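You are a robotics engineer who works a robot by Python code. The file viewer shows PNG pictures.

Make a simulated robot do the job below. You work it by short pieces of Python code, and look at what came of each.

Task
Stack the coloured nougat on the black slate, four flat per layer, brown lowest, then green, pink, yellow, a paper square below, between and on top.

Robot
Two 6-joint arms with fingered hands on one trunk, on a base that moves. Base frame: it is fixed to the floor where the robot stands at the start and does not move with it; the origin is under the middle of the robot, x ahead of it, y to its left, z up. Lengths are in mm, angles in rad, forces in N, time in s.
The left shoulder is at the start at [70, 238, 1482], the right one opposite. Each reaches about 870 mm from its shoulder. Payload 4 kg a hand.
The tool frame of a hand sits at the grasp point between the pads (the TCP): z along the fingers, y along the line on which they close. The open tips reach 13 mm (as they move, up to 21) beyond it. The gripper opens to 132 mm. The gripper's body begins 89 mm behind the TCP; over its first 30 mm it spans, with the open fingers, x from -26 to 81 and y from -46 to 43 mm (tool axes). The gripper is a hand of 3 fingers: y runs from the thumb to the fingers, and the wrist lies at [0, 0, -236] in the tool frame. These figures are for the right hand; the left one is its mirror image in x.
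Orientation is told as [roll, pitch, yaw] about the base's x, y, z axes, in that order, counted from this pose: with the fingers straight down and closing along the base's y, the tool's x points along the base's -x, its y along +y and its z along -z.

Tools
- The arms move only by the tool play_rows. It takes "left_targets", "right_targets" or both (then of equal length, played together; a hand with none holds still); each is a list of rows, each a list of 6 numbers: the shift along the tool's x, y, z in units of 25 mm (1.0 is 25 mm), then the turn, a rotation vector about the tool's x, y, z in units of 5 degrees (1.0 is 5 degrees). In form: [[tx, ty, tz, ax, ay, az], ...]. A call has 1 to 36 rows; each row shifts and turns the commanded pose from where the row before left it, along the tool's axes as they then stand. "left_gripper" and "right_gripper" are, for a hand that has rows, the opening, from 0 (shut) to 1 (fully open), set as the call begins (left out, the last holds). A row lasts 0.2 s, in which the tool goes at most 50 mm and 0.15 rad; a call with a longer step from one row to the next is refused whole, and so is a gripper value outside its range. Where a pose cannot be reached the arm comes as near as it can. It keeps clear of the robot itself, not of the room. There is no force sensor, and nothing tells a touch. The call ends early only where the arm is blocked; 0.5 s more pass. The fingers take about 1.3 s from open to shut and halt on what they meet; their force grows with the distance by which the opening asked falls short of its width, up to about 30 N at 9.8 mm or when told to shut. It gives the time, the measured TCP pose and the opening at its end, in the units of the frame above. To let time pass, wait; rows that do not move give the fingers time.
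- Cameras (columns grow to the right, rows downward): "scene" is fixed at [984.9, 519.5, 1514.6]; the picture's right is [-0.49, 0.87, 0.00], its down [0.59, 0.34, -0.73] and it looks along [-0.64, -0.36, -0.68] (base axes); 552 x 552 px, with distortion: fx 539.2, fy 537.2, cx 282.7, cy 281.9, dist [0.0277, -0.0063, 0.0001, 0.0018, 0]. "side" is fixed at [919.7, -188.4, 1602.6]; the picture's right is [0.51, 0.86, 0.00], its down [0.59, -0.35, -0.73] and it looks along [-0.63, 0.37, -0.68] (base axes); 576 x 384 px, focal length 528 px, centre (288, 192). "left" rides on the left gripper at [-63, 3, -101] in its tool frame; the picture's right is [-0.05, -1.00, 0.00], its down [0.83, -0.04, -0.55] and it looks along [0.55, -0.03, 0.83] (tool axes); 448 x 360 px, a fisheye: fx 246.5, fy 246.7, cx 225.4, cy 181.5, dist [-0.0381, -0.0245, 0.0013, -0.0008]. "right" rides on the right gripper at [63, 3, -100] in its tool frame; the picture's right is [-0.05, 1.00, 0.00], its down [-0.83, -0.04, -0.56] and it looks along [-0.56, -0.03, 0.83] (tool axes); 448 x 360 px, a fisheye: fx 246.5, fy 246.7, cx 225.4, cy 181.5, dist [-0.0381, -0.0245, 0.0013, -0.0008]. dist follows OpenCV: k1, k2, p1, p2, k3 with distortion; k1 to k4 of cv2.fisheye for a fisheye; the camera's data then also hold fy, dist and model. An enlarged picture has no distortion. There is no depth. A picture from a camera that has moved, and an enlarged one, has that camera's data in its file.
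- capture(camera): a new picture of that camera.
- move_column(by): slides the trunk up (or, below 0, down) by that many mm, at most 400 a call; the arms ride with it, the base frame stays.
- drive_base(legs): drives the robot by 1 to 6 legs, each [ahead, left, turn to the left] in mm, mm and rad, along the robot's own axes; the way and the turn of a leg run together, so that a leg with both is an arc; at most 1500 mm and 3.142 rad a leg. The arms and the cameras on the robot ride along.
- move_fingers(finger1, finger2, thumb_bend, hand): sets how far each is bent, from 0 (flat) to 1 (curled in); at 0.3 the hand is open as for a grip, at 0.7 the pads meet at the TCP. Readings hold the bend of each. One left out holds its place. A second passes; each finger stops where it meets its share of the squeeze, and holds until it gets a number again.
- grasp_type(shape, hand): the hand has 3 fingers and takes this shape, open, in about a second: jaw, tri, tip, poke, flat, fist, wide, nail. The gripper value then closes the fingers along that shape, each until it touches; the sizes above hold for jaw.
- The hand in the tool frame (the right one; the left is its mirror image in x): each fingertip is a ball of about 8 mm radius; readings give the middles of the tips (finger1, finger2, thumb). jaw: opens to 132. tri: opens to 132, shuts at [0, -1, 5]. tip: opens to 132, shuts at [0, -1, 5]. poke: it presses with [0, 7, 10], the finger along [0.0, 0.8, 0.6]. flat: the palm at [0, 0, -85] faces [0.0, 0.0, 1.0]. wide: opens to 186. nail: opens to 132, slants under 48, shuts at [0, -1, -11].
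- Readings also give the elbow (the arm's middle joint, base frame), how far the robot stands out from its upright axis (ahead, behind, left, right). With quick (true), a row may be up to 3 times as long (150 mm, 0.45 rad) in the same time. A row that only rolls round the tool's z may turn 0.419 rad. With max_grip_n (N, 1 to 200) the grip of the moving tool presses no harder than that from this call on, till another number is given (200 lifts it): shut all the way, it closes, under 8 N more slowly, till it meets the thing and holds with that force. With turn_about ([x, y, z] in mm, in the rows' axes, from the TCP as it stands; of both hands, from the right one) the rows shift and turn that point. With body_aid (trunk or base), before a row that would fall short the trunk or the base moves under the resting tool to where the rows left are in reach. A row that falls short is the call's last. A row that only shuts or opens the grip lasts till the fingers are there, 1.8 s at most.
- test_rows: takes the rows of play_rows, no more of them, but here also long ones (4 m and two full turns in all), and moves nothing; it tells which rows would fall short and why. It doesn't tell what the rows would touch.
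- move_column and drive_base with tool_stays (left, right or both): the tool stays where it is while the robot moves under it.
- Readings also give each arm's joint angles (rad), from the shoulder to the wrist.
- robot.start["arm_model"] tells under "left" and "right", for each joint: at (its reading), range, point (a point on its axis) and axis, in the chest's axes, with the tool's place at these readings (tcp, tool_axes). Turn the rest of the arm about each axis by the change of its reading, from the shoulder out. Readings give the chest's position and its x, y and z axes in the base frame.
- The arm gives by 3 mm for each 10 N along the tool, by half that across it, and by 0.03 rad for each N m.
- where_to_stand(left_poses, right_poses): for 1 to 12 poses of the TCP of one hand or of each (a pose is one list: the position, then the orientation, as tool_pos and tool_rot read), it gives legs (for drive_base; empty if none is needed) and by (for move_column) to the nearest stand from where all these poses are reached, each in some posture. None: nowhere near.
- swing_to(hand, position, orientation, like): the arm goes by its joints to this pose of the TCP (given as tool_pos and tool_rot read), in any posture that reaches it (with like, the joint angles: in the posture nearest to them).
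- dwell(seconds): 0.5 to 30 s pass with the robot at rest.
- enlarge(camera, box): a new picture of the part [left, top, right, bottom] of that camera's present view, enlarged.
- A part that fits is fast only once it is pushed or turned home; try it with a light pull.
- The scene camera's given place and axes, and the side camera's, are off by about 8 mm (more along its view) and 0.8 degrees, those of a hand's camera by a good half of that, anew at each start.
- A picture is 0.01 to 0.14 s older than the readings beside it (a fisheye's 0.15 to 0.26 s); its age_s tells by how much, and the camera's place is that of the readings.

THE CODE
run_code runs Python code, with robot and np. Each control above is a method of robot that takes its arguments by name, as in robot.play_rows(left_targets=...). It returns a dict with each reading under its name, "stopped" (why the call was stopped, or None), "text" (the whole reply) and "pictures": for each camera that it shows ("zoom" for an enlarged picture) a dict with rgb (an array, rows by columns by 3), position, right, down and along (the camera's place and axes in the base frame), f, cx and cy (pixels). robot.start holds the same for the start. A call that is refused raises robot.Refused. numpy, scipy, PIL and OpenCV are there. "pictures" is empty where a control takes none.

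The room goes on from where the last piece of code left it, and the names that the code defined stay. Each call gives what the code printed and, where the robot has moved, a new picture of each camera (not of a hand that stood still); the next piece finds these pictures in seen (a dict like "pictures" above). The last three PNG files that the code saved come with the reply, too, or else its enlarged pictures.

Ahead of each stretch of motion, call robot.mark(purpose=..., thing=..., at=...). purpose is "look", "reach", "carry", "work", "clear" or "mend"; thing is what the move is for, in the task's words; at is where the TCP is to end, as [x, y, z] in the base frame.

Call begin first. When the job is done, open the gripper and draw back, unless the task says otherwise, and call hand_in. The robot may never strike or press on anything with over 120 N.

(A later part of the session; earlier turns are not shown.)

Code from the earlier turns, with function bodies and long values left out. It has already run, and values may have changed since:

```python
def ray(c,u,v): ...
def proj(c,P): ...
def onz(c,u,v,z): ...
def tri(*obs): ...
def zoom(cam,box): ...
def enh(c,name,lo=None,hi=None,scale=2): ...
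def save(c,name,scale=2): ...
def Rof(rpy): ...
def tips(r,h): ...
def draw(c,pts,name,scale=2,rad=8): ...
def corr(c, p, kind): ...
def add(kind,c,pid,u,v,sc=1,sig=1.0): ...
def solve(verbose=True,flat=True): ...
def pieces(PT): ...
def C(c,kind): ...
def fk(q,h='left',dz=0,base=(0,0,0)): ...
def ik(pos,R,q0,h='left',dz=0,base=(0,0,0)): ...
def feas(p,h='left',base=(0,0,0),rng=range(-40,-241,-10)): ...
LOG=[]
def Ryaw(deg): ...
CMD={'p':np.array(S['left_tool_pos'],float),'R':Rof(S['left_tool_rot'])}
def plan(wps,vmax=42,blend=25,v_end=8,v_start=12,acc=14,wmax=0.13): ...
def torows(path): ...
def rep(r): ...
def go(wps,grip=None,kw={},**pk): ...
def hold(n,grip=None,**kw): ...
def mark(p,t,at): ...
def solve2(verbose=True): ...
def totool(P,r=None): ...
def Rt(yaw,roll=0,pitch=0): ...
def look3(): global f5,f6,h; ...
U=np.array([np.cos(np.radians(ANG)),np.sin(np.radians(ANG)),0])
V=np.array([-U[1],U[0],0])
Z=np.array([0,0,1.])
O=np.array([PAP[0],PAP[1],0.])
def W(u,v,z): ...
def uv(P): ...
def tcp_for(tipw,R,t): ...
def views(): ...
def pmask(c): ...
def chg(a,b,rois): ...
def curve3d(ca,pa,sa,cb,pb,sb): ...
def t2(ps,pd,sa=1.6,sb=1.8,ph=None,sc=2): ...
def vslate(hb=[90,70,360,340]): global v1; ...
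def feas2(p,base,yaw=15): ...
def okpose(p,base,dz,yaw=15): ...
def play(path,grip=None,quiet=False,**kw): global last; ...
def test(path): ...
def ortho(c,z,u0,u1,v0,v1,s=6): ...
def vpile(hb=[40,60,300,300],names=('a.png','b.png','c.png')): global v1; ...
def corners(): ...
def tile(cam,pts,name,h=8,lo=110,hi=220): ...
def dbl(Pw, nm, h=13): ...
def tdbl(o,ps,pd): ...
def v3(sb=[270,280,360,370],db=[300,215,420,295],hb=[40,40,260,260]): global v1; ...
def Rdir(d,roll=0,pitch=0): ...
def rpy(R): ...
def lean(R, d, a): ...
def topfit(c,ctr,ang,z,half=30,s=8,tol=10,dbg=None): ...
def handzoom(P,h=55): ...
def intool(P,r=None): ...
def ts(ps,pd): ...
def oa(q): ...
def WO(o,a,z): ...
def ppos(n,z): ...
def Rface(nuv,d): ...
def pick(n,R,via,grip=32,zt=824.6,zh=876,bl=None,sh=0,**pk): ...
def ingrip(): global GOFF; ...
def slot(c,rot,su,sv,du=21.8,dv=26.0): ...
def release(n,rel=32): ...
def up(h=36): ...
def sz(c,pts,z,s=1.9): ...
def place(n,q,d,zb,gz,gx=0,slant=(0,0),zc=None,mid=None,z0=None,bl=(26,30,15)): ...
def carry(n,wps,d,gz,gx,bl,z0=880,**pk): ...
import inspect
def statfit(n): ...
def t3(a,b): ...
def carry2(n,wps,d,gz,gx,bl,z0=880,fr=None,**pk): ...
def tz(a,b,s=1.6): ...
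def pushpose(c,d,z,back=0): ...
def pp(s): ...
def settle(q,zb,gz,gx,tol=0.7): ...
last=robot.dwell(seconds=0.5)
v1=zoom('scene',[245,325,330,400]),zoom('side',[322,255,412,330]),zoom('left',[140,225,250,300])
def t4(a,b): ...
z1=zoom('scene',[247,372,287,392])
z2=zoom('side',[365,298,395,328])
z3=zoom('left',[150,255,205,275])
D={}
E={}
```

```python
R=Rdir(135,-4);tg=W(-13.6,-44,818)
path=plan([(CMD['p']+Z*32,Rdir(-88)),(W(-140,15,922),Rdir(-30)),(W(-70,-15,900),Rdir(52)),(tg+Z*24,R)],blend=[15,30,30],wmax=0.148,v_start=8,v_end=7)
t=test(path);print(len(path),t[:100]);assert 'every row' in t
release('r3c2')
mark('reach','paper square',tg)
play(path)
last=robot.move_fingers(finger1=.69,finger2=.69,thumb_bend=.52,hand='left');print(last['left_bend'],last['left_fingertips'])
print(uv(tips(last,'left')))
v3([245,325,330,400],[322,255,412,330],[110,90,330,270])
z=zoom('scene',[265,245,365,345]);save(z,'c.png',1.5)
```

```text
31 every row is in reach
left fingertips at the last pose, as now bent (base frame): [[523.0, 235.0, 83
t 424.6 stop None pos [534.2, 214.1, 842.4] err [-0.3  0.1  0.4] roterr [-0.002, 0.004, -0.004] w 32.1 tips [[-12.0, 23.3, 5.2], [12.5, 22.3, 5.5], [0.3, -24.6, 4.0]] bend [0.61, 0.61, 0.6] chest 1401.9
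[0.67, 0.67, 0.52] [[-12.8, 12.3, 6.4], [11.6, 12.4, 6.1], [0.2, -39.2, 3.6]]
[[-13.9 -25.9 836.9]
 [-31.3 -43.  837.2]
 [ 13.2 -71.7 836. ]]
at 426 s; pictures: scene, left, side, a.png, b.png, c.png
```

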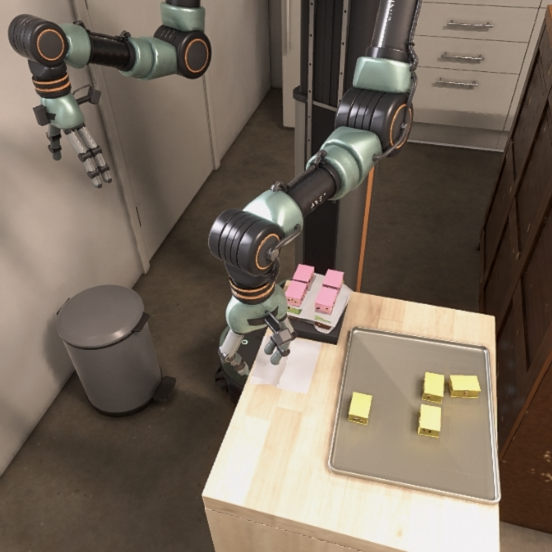

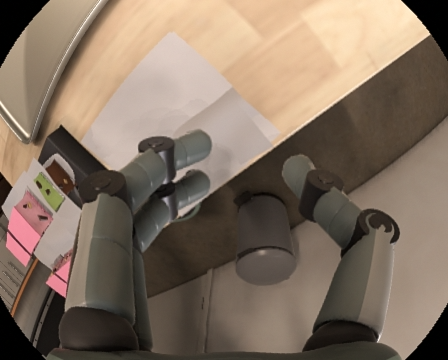

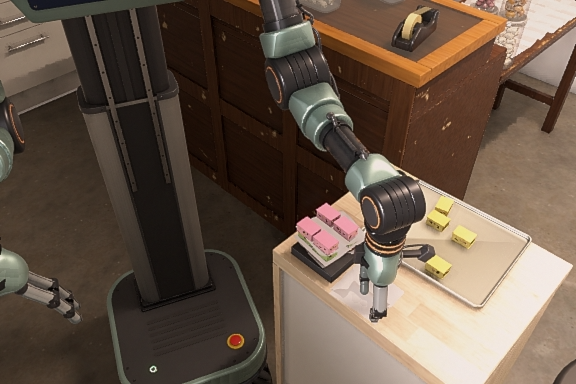

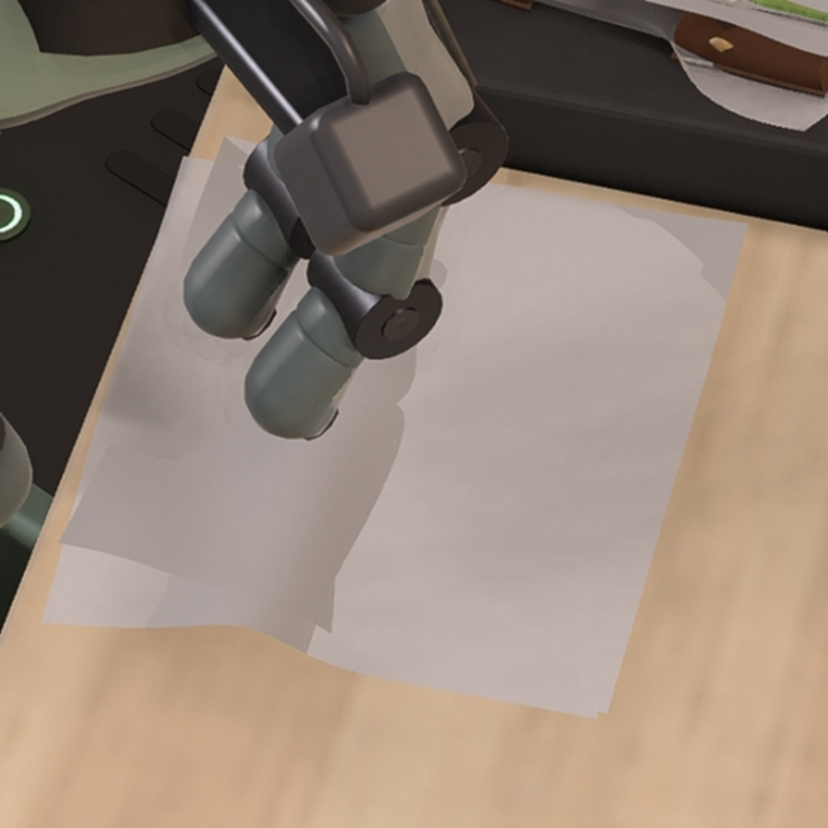

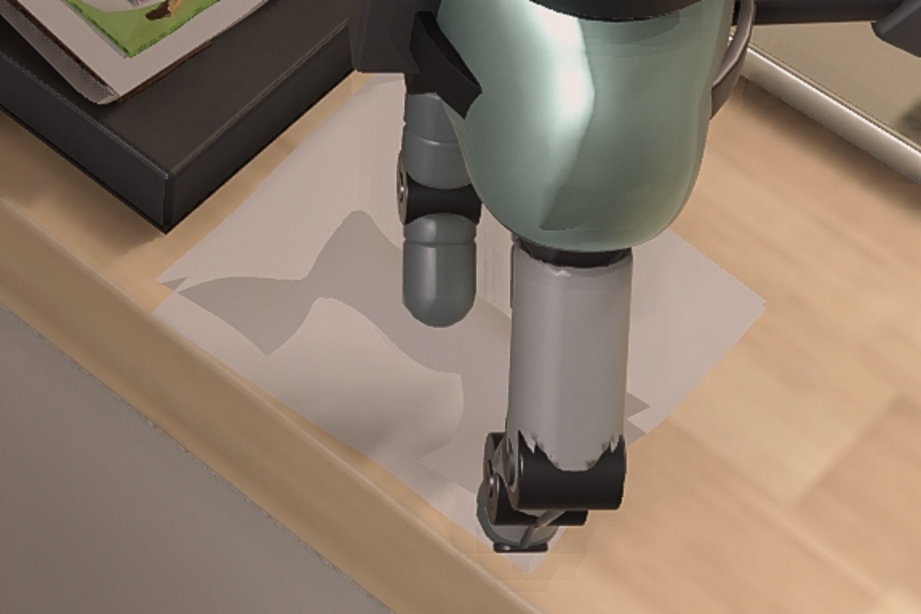

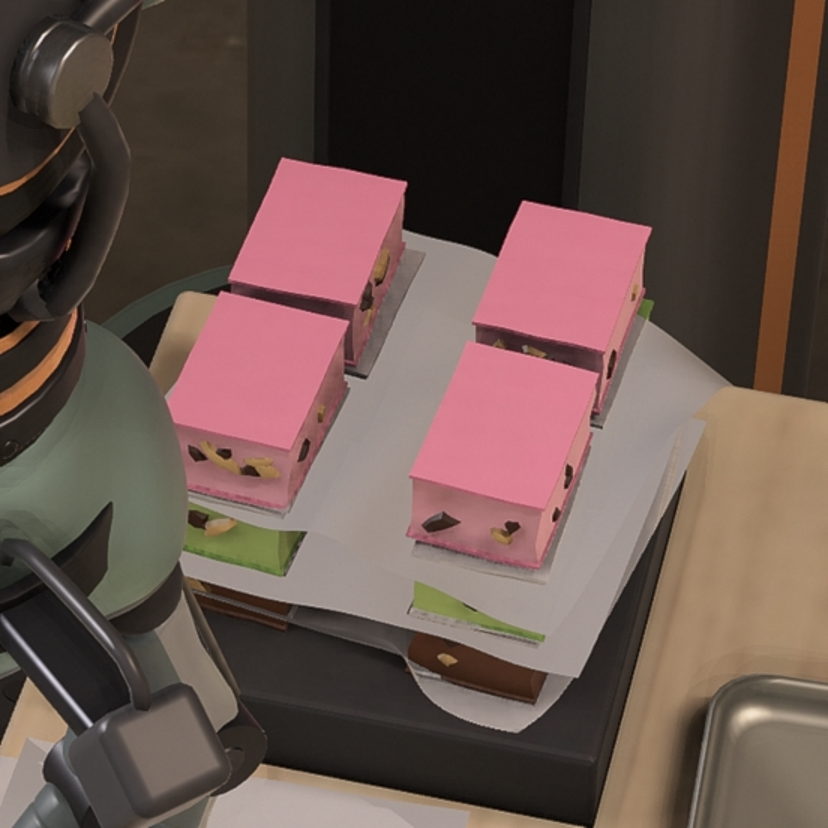

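```python
R=Rdir(135,-6);tg=W(-12.2,-45.4,819.8)
path=plan([(tg,R)],vmax=9,v_start=6,v_end=2.5,acc=5)
play(path)
print(uv(tips(last,'left')))
def lookS():
    global v1
    v1=zoom('scene',[238,345,298,400]),zoom('side',[350,280,410,335]),zoom('left',[160,100,320,230])
    save(v1[0],'a.png',1.5);save(v1[1],'b.png',1.6);save(v1[2],'c.png',1.9)
lookS()
```

```text
t 426.9 stop None pos [536.3, 213.0, 818.8] err [ 0.1  0.  -1. ] roterr [-0.0, -0.001, -0.004] w 35.0 tips [[-12.1, 10.2, 4.9], [13.0, 10.3, 5.0], [0.2, -39.2, 3.6]] bend [0.69, 0.69, 0.52] chest 1401.9
[[-11.  -29.3 815. ]
 [-28.9 -46.9 814.9]
 [ 14.9 -73.  811.1]]
at 427 s; pictures: scene, left, side, a.png, b.png, c.png
```

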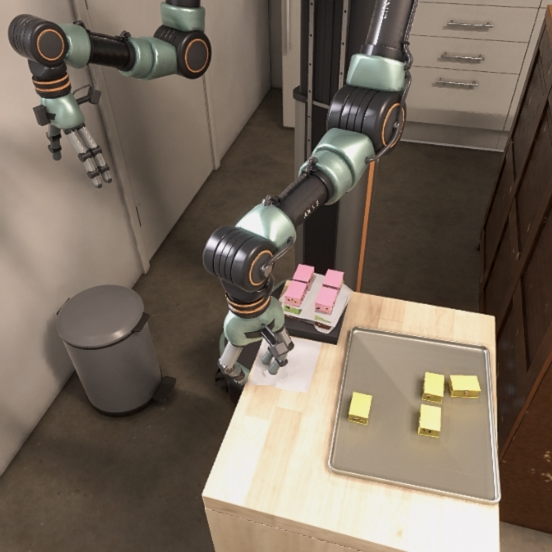

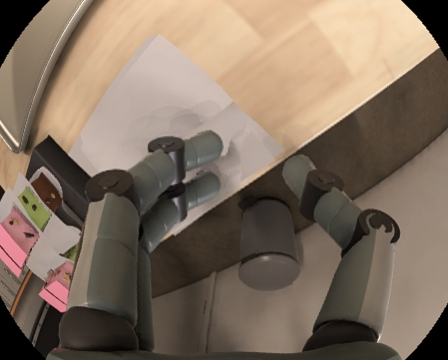

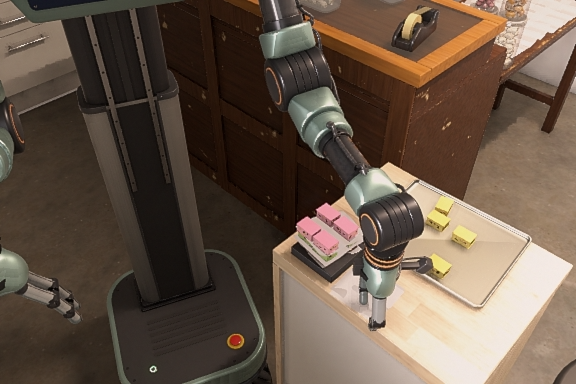

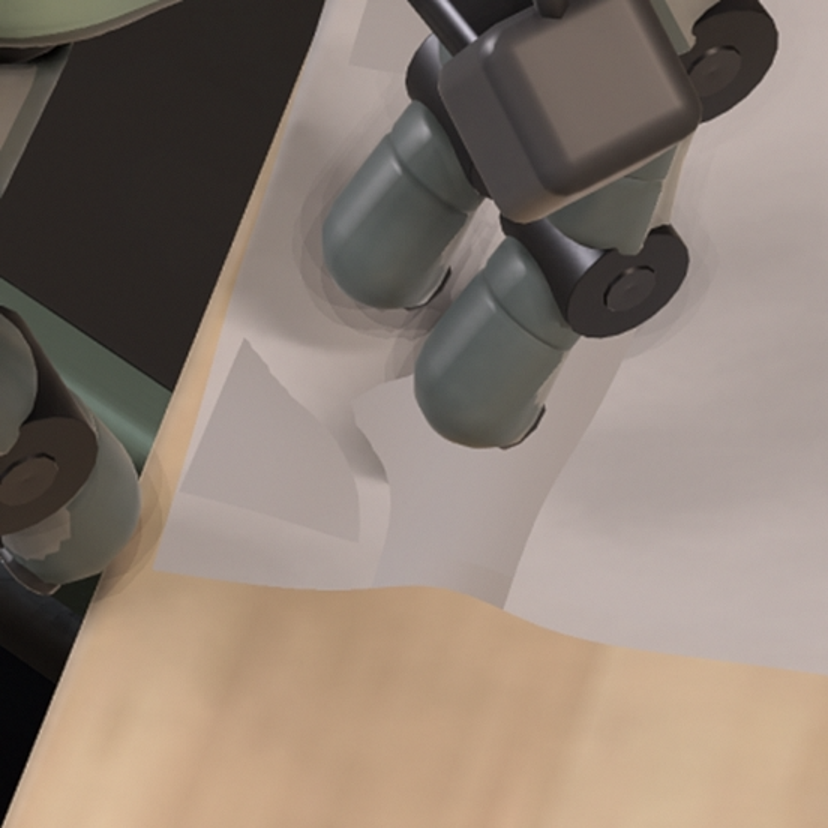

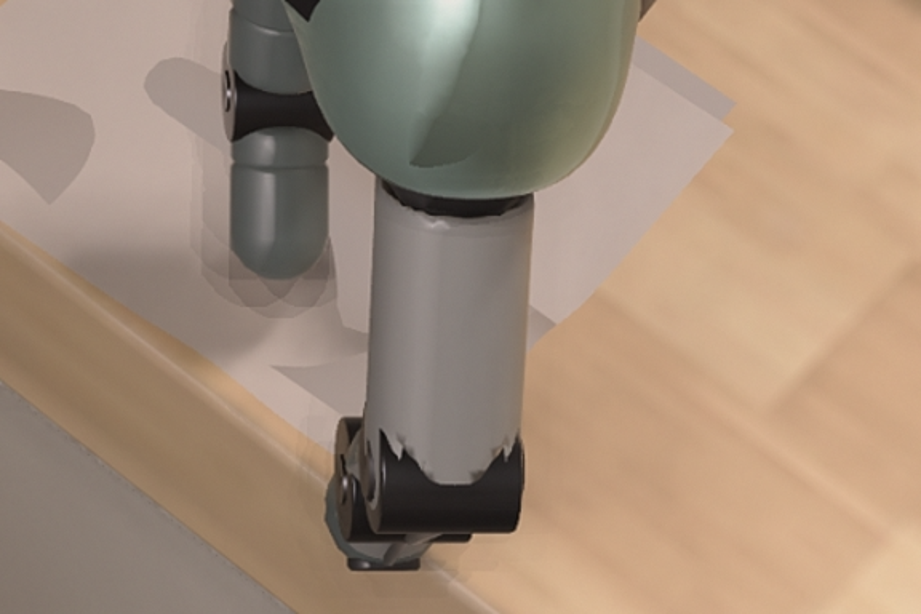

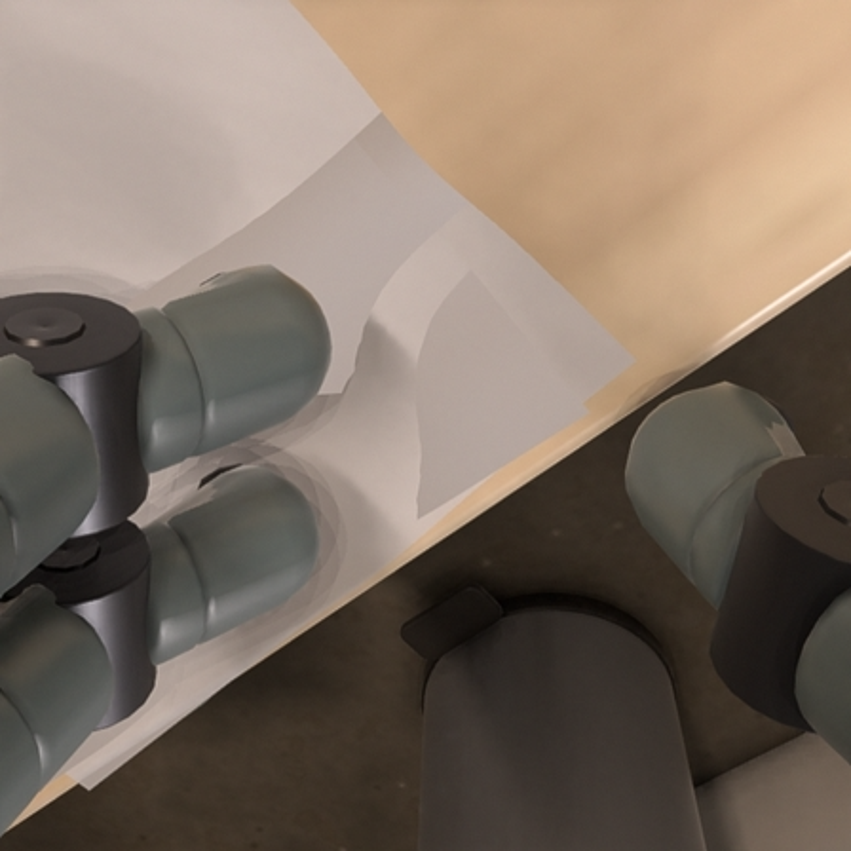

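```python
print('S fr');Sc=t2((180,490),None,1.5,1.6,(590,413),1.9)
print('B fr');t2((154,570),None,1.5,1.6,(635,359),1.9)
t2((358,543),None,1.5,1.6,(471,270),1.9);t2((246,338),(272,366),1.5,1.6,(418,519),1.9)
cs,cd,ch=C(v1[0],'scene'),C(v1[1],'side'),C(v1[2],'left')
print('table edge',[uv(onz(ch,x/1.9,y/1.9,800)).round(1).tolist() for x,y in[(620,418),(800,290),(450,540)]],[uv(onz(cs,x/1.5,y/1.5,800)).round(1).tolist() for x,y in[(90,600),(165,405)]])
T_=tips(last,'left');print(proj(cs,T_)*1.5,proj(ch,T_)*1.9)
```

```text
S fr
[  7.9 -60.9 812.4] [np.float64(0.1), np.float64(0.1)]
B fr
[ 13.1 -62.9 803.5] [np.float64(0.1), np.float64(0.1)]
[  8.1 -40.7 810.5] [np.float64(0.9), np.float64(0.9)]
[-17.4 -62.1 807.3] [np.float64(1.0), np.float64(0.3), np.float64(0.9)]
table edge [[6.9, -69.5, 800.0], [30.0, -68.7, 800.0], [-18.7, -70.4, 800.0]] [[16.5, -69.8, 800.0], [-12.1, -70.1, 800.0]]
[[493.2 403.9]
 [390.9 254.2]
 [ 61.5 524.2]] [[238.3 314.9]
 [237.1 526.8]
 [714.7 449.5]]
at 427 s; pictures: none, as the robot has not moved
```

```python
mark('work','paper square',CMD['p'])
last=robot.move_fingers(thumb_bend=.58,hand='left');print(last['left_bend'],last['left_fingertips'])
print(uv(tips(last,'left')))
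lookS()
```

```text
[0.69, 0.69, 0.56] [[-12.1, 10.2, 4.9], [13.0, 10.3, 5.0], [0.1, -32.2, 3.6]]
[[-11.2 -29.4 815.1]
 [-29.1 -47.  815. ]
 [  9.9 -68.  812. ]]
at 428 s; pictures: scene, left, side, a.png, b.png, c.png
```

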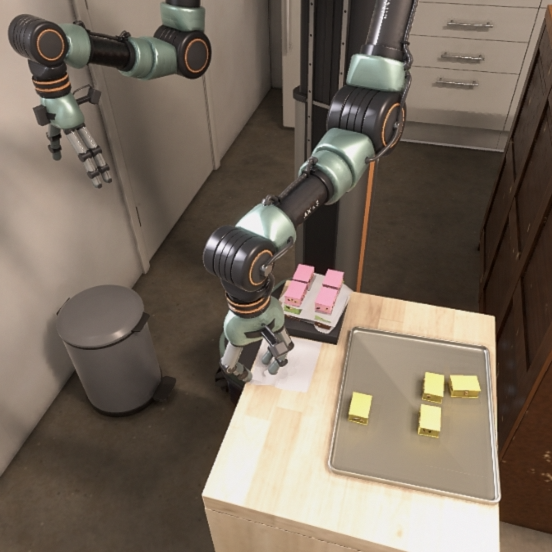

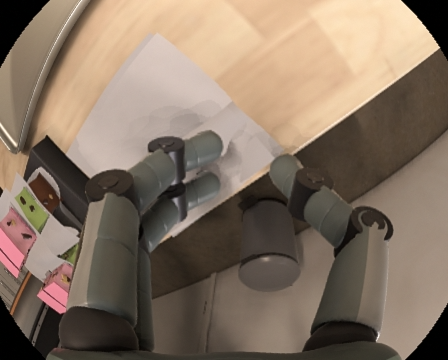

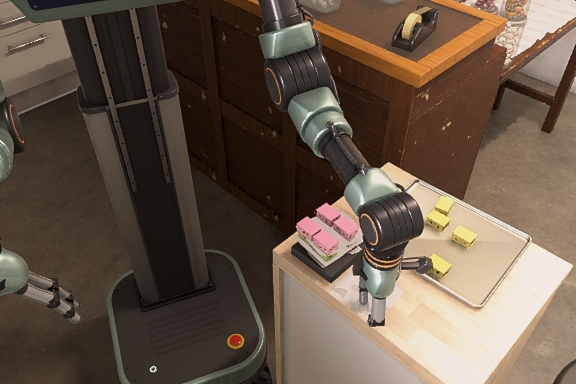

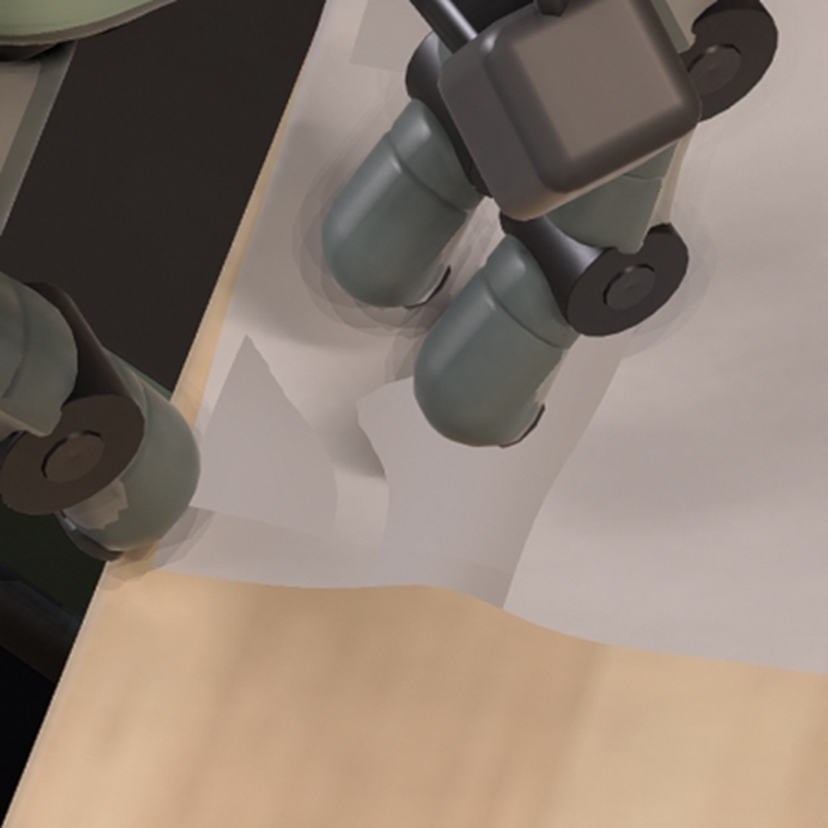

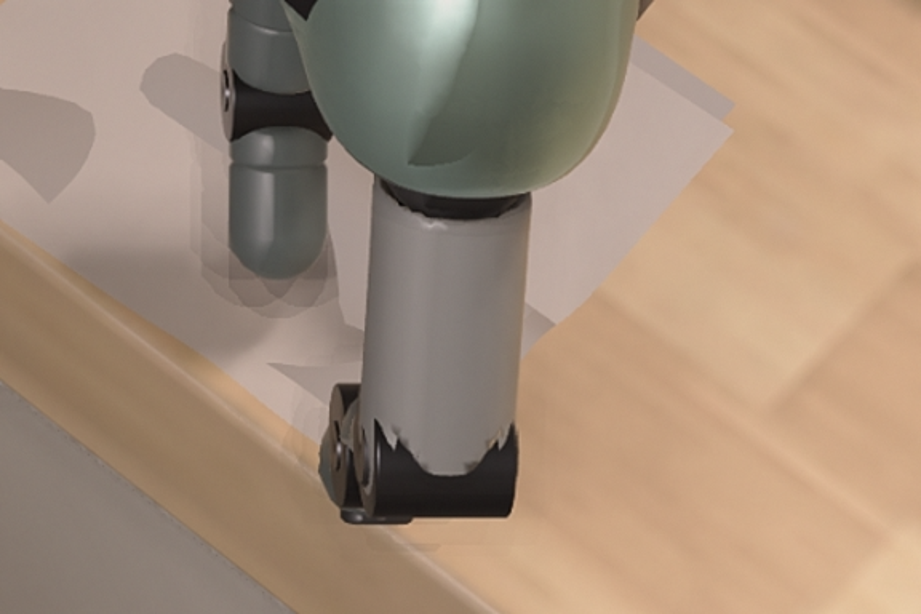

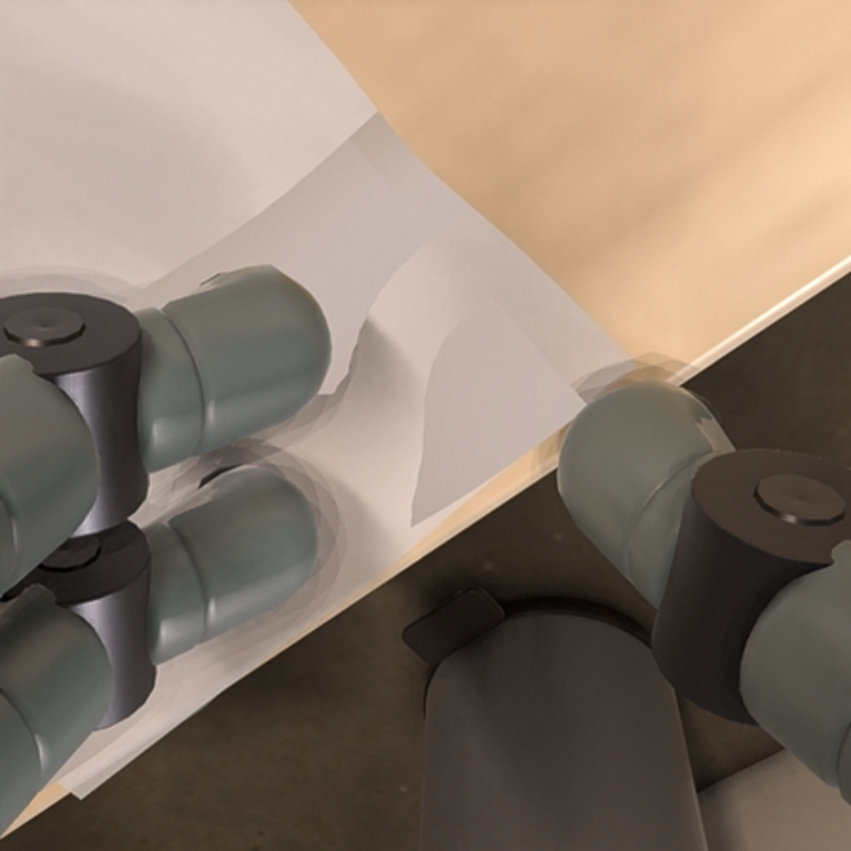

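```python
print('S fr');Sc=t2((186,504),None,1.5,1.6,(587,405),1.9)
print('thumb ball');t2((131,478),None,1.5,1.6,(632,460),1.9)
print('fA ball');t2((481,380),None,1.5,1.6,(266,335),1.9)
print('fB ball');t2((388,243),(279,230),1.5,1.6,(256,530),1.9)
print(uv(tips(last,'left')))
z=zoom('scene',[238,368,262,392]);enh(z,'a.png',40,200,1.6);z=zoom('left',[240,140,310,200]);enh(z,'c.png',40,200,1.9)
```

```text
S fr
[  7.7 -60.8 810.1] [np.float64(0.4), np.float64(0.4)]
thumb ball
[  8.5 -66.8 814.1] [np.float64(0.4), np.float64(0.4)]
fA ball
[ -5.5 -29.4 826.5] [np.float64(0.6), np.float64(0.6)]
fB ball
[-28.3 -47.7 816.8] [np.float64(0.8), np.float64(0.8), np.float64(1.5)]
[[-11.2 -29.4 815.1]
 [-29.1 -47.  815. ]
 [  9.9 -68.  812. ]]
at 428 s; pictures: a.png, c.png
```

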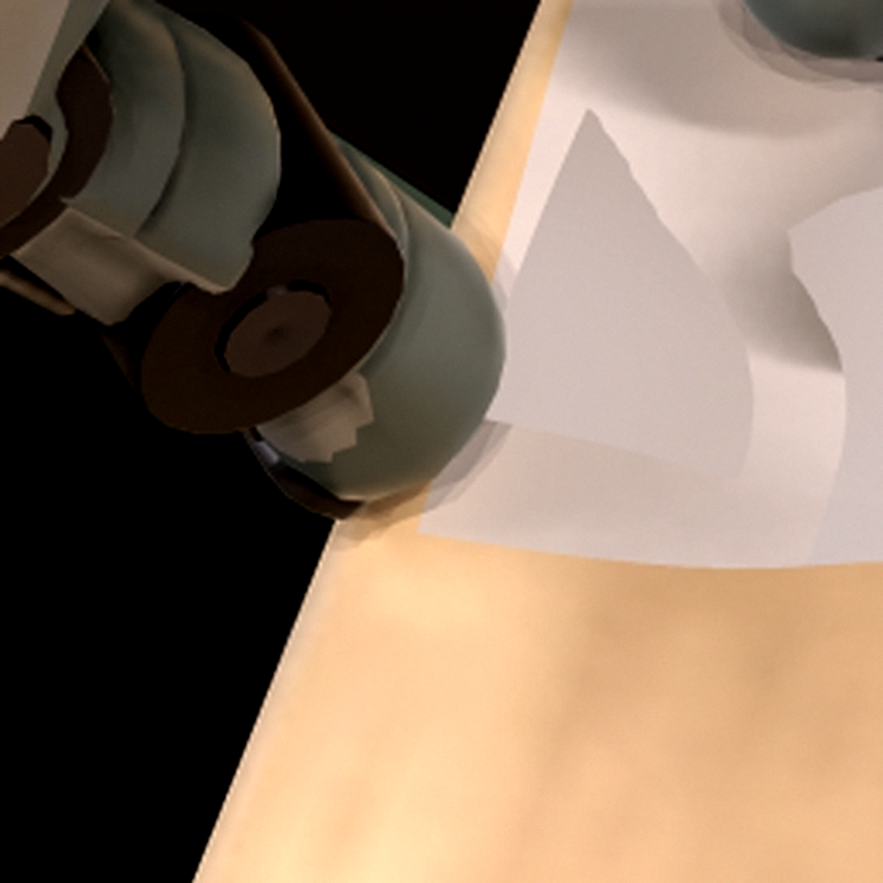

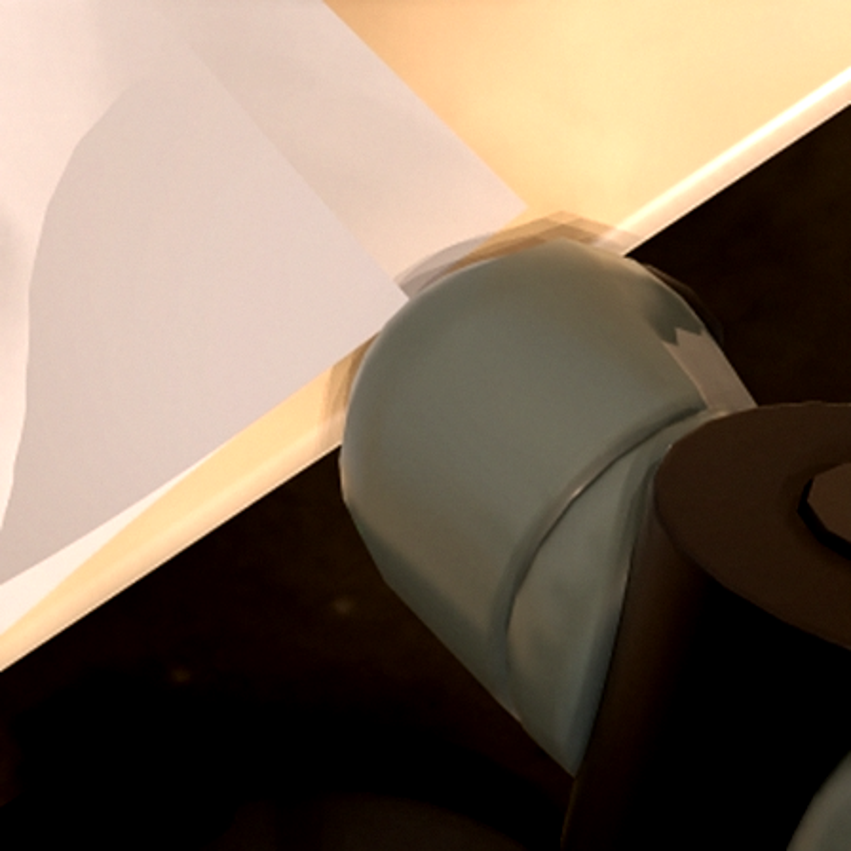

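```python
TH=np.array([0.1,-29.0,3.6])
def thpose(u,v,z,d,roll,t=None):
    R=Rdir(d,roll);return (W(u,v,z)-R@(TH if t is None else t),R)
err=np.array(last['left_tool_pos'])-CMD['p'];print(uv(err+O))
wp=[thpose(10.5,-68.0,812.5,135,-13),thpose(13.5,-69.5,810.6,135,-16)]
path=plan(wp,blend=[1],vmax=4,v_start=3,v_end=2,acc=3,wmax=0.08);t=test(path);print(len(path),t[:200])
assert 'every row' in t
play(path);last=robot.dwell(seconds=0.5)
print(last['left_bend'],last['left_fingertips'],uv(tips(last,'left')))
lookS()
```

```text
[-0.1 -0.  -0.9]
3 every row is in reach
left fingertips at the last pose, as now bent (base frame): [[540.0, 226.0, 820.0], [528.0, 205.0, 820.0], [568.0, 195.0, 810.0]]
t 428.9 stop None pos [545.0, 209.5, 823.5] err [ 1.  -0.3  1.4] roterr [-0.001, 0.0, -0.003] w 26.4 tips [[-12.1, 10.2, 4.9], [13.0, 10.3, 5.0], [0.1, -30.4, 3.8]] bend [0.69, 0.69, 0.57] chest 1402.0
[0.69, 0.69, 0.57] [[-12.1, 10.2, 4.9], [13.0, 10.3, 5.0], [0.1, -30.4, 3.8]] [[ -3.7 -34.7 821.5]
 [-21.6 -52.3 821.4]
 [ 15.4 -71.2 811.4]]
at 429 s; pictures: scene, left, side, a.png, b.png, c.png
```

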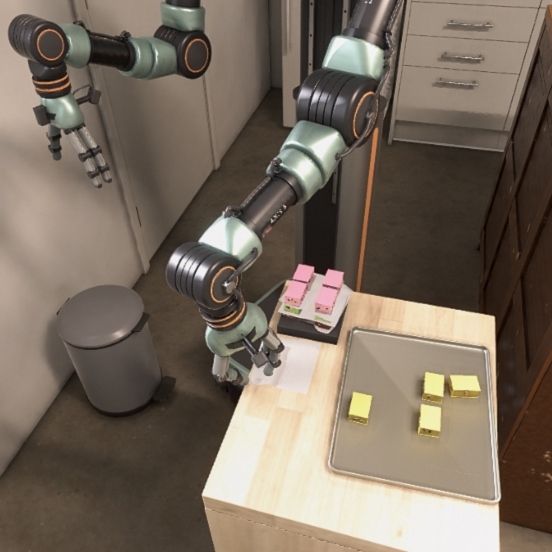

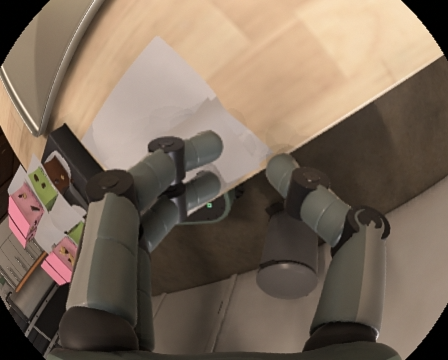

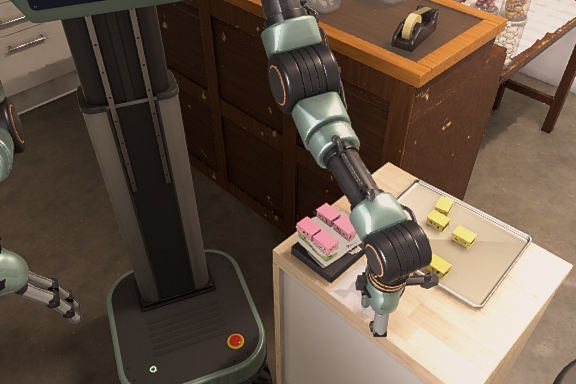

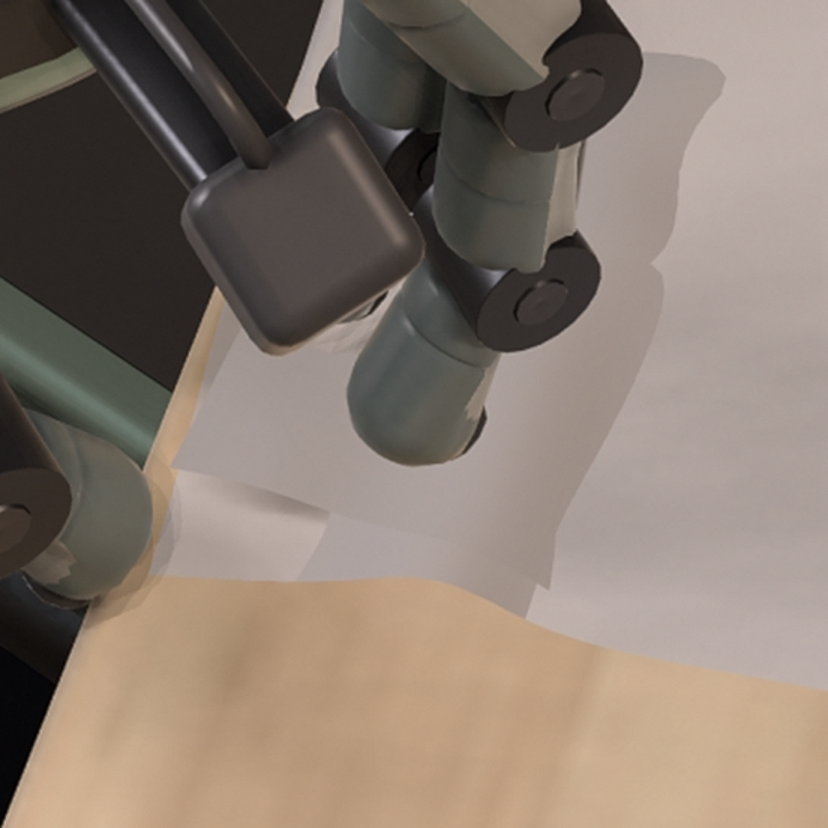

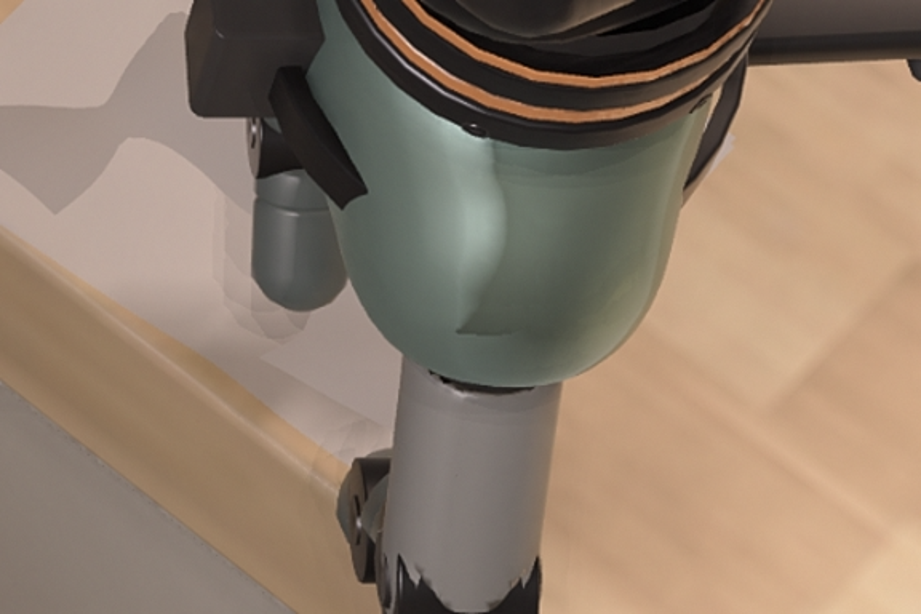

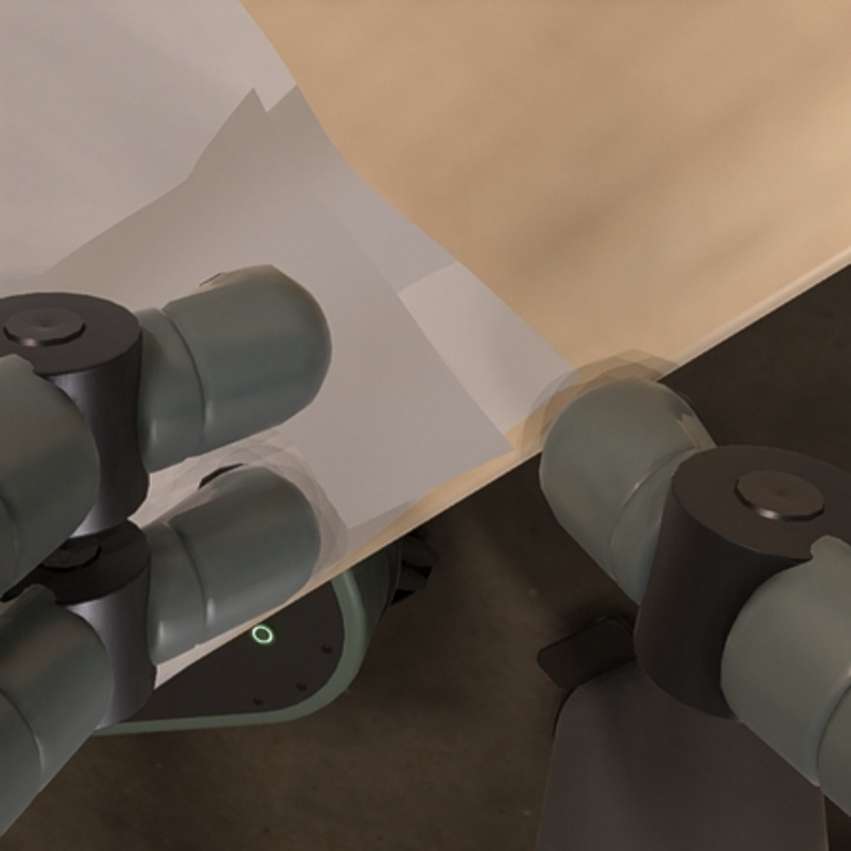

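```python
print('S fr');Sc=t2((171,466),None,1.5,1.6,(514,450),1.9)
print('B fr');t2((151,577),None,1.5,1.6,(580,372),1.9)
print('thumb ball');t2((85,522),None,1.5,1.6,(612,455),1.9)
```

```text
S fr
[  7.4 -61.8 815.9] [np.float64(0.2), np.float64(0.2)]
B fr
[ 12.7 -63.3 801.4] [np.float64(0.3), np.float64(0.3)]
thumb ball
[ 12.1 -71.  808.1] [np.float64(0.4), np.float64(0.4)]
at 429 s; pictures: none, as the robot has not moved
```

```python
p=CMD['p'].copy();R=CMD['R'];dg=(-U+V)/np.sqrt(2)
path=[(p-Z*1.9+dg*1,R)]+[(p-Z*1.9+dg*s,R) for s in (3,5,7,9)]
play(path)
print(last['left_bend'],uv(tips(last,'left')))
lookS()
```

```text
t 430.9 stop None pos [539.4, 213.5, 821.8] err [ 3.1 -0.9  1.6] roterr [-0.002, -0.005, -0.004] w 28.8 tips [[-12.1, 10.2, 4.9], [13.0, 10.3, 5.0], [-0.5, -32.9, 3.1]] bend [0.69, 0.69, 0.54] chest 1401.9
[0.69, 0.69, 0.54] [[ -8.3 -29.3 819.9]
 [-26.2 -46.9 819.8]
 [ 13.1 -67.2 809.9]]
at 431 s; pictures: scene, left, side, a.png, b.png, c.png
```

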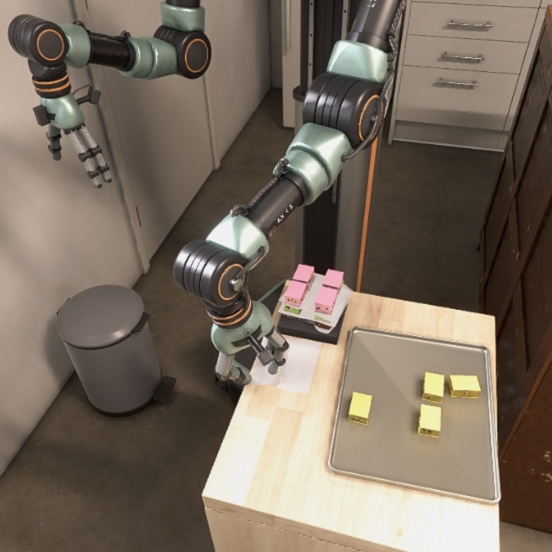

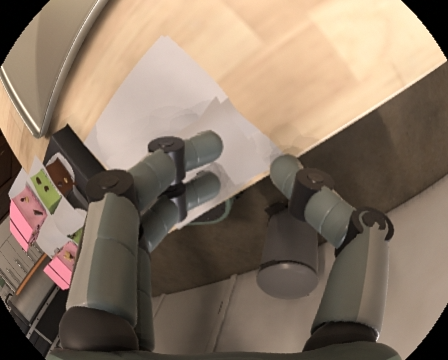

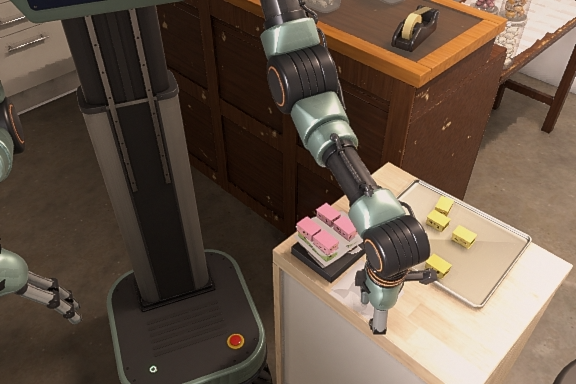

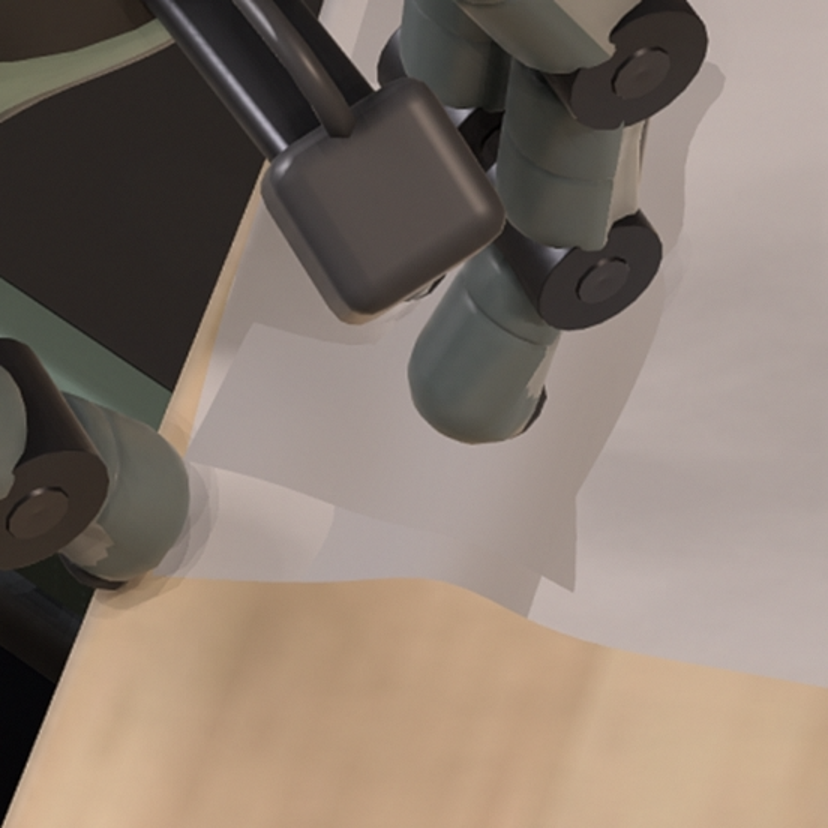

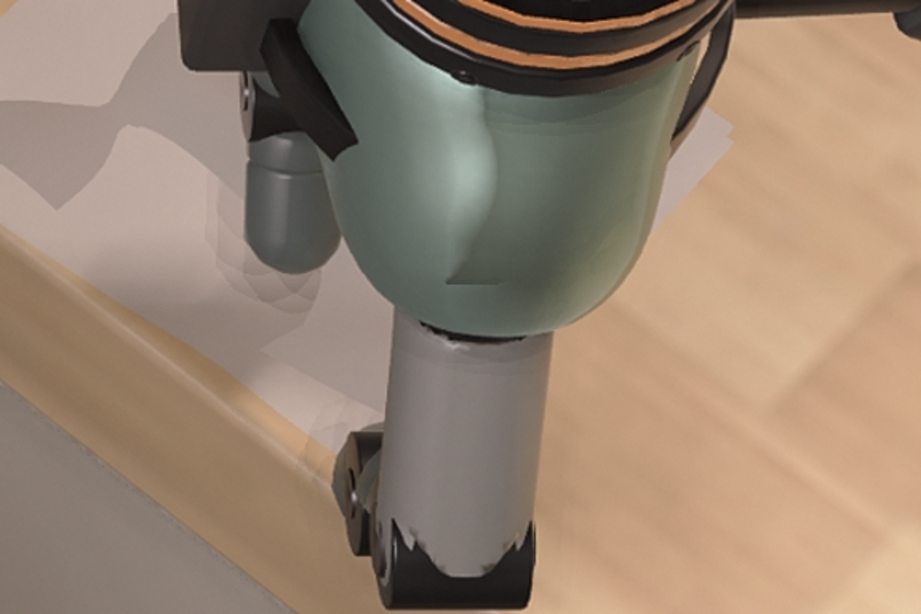

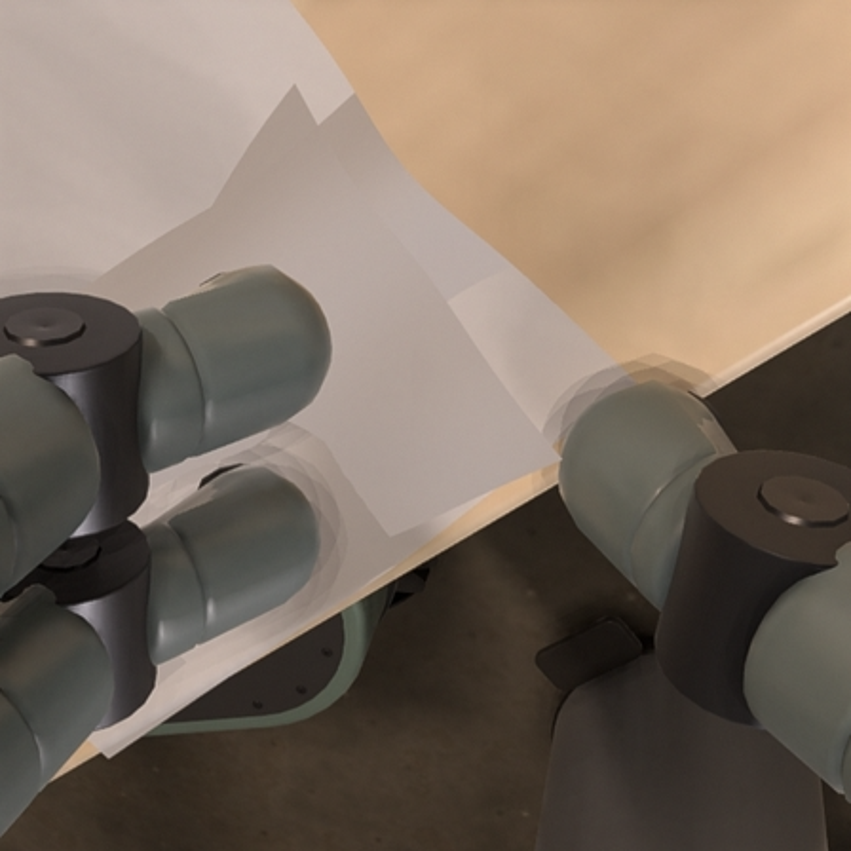

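```python
p=CMD['p'].copy();R=CMD['R']
play([(p+Z*1.5,R),(p+Z*2.8,R)])
last=robot.dwell(seconds=0.5)
print(last['left_bend'],uv(tips(last,'left')))
lookS()
```

```text
t 431.8 stop None pos [536.4, 214.1, 822.4] err [ 0.1 -0.3 -0.6] roterr [-0.003, -0.002, -0.004] w 26.0 tips [[-12.1, 10.2, 4.9], [13.0, 10.3, 5.0], [0.4, -29.7, 3.1]] bend [0.69, 0.69, 0.58] chest 1401.9
[0.69, 0.69, 0.56] [[-11.1 -27.6 821.1]
 [-29.  -45.2 821. ]
 [  8.5 -64.9 811.3]]
at 432 s; pictures: scene, side, a.png, b.png, c.png
```

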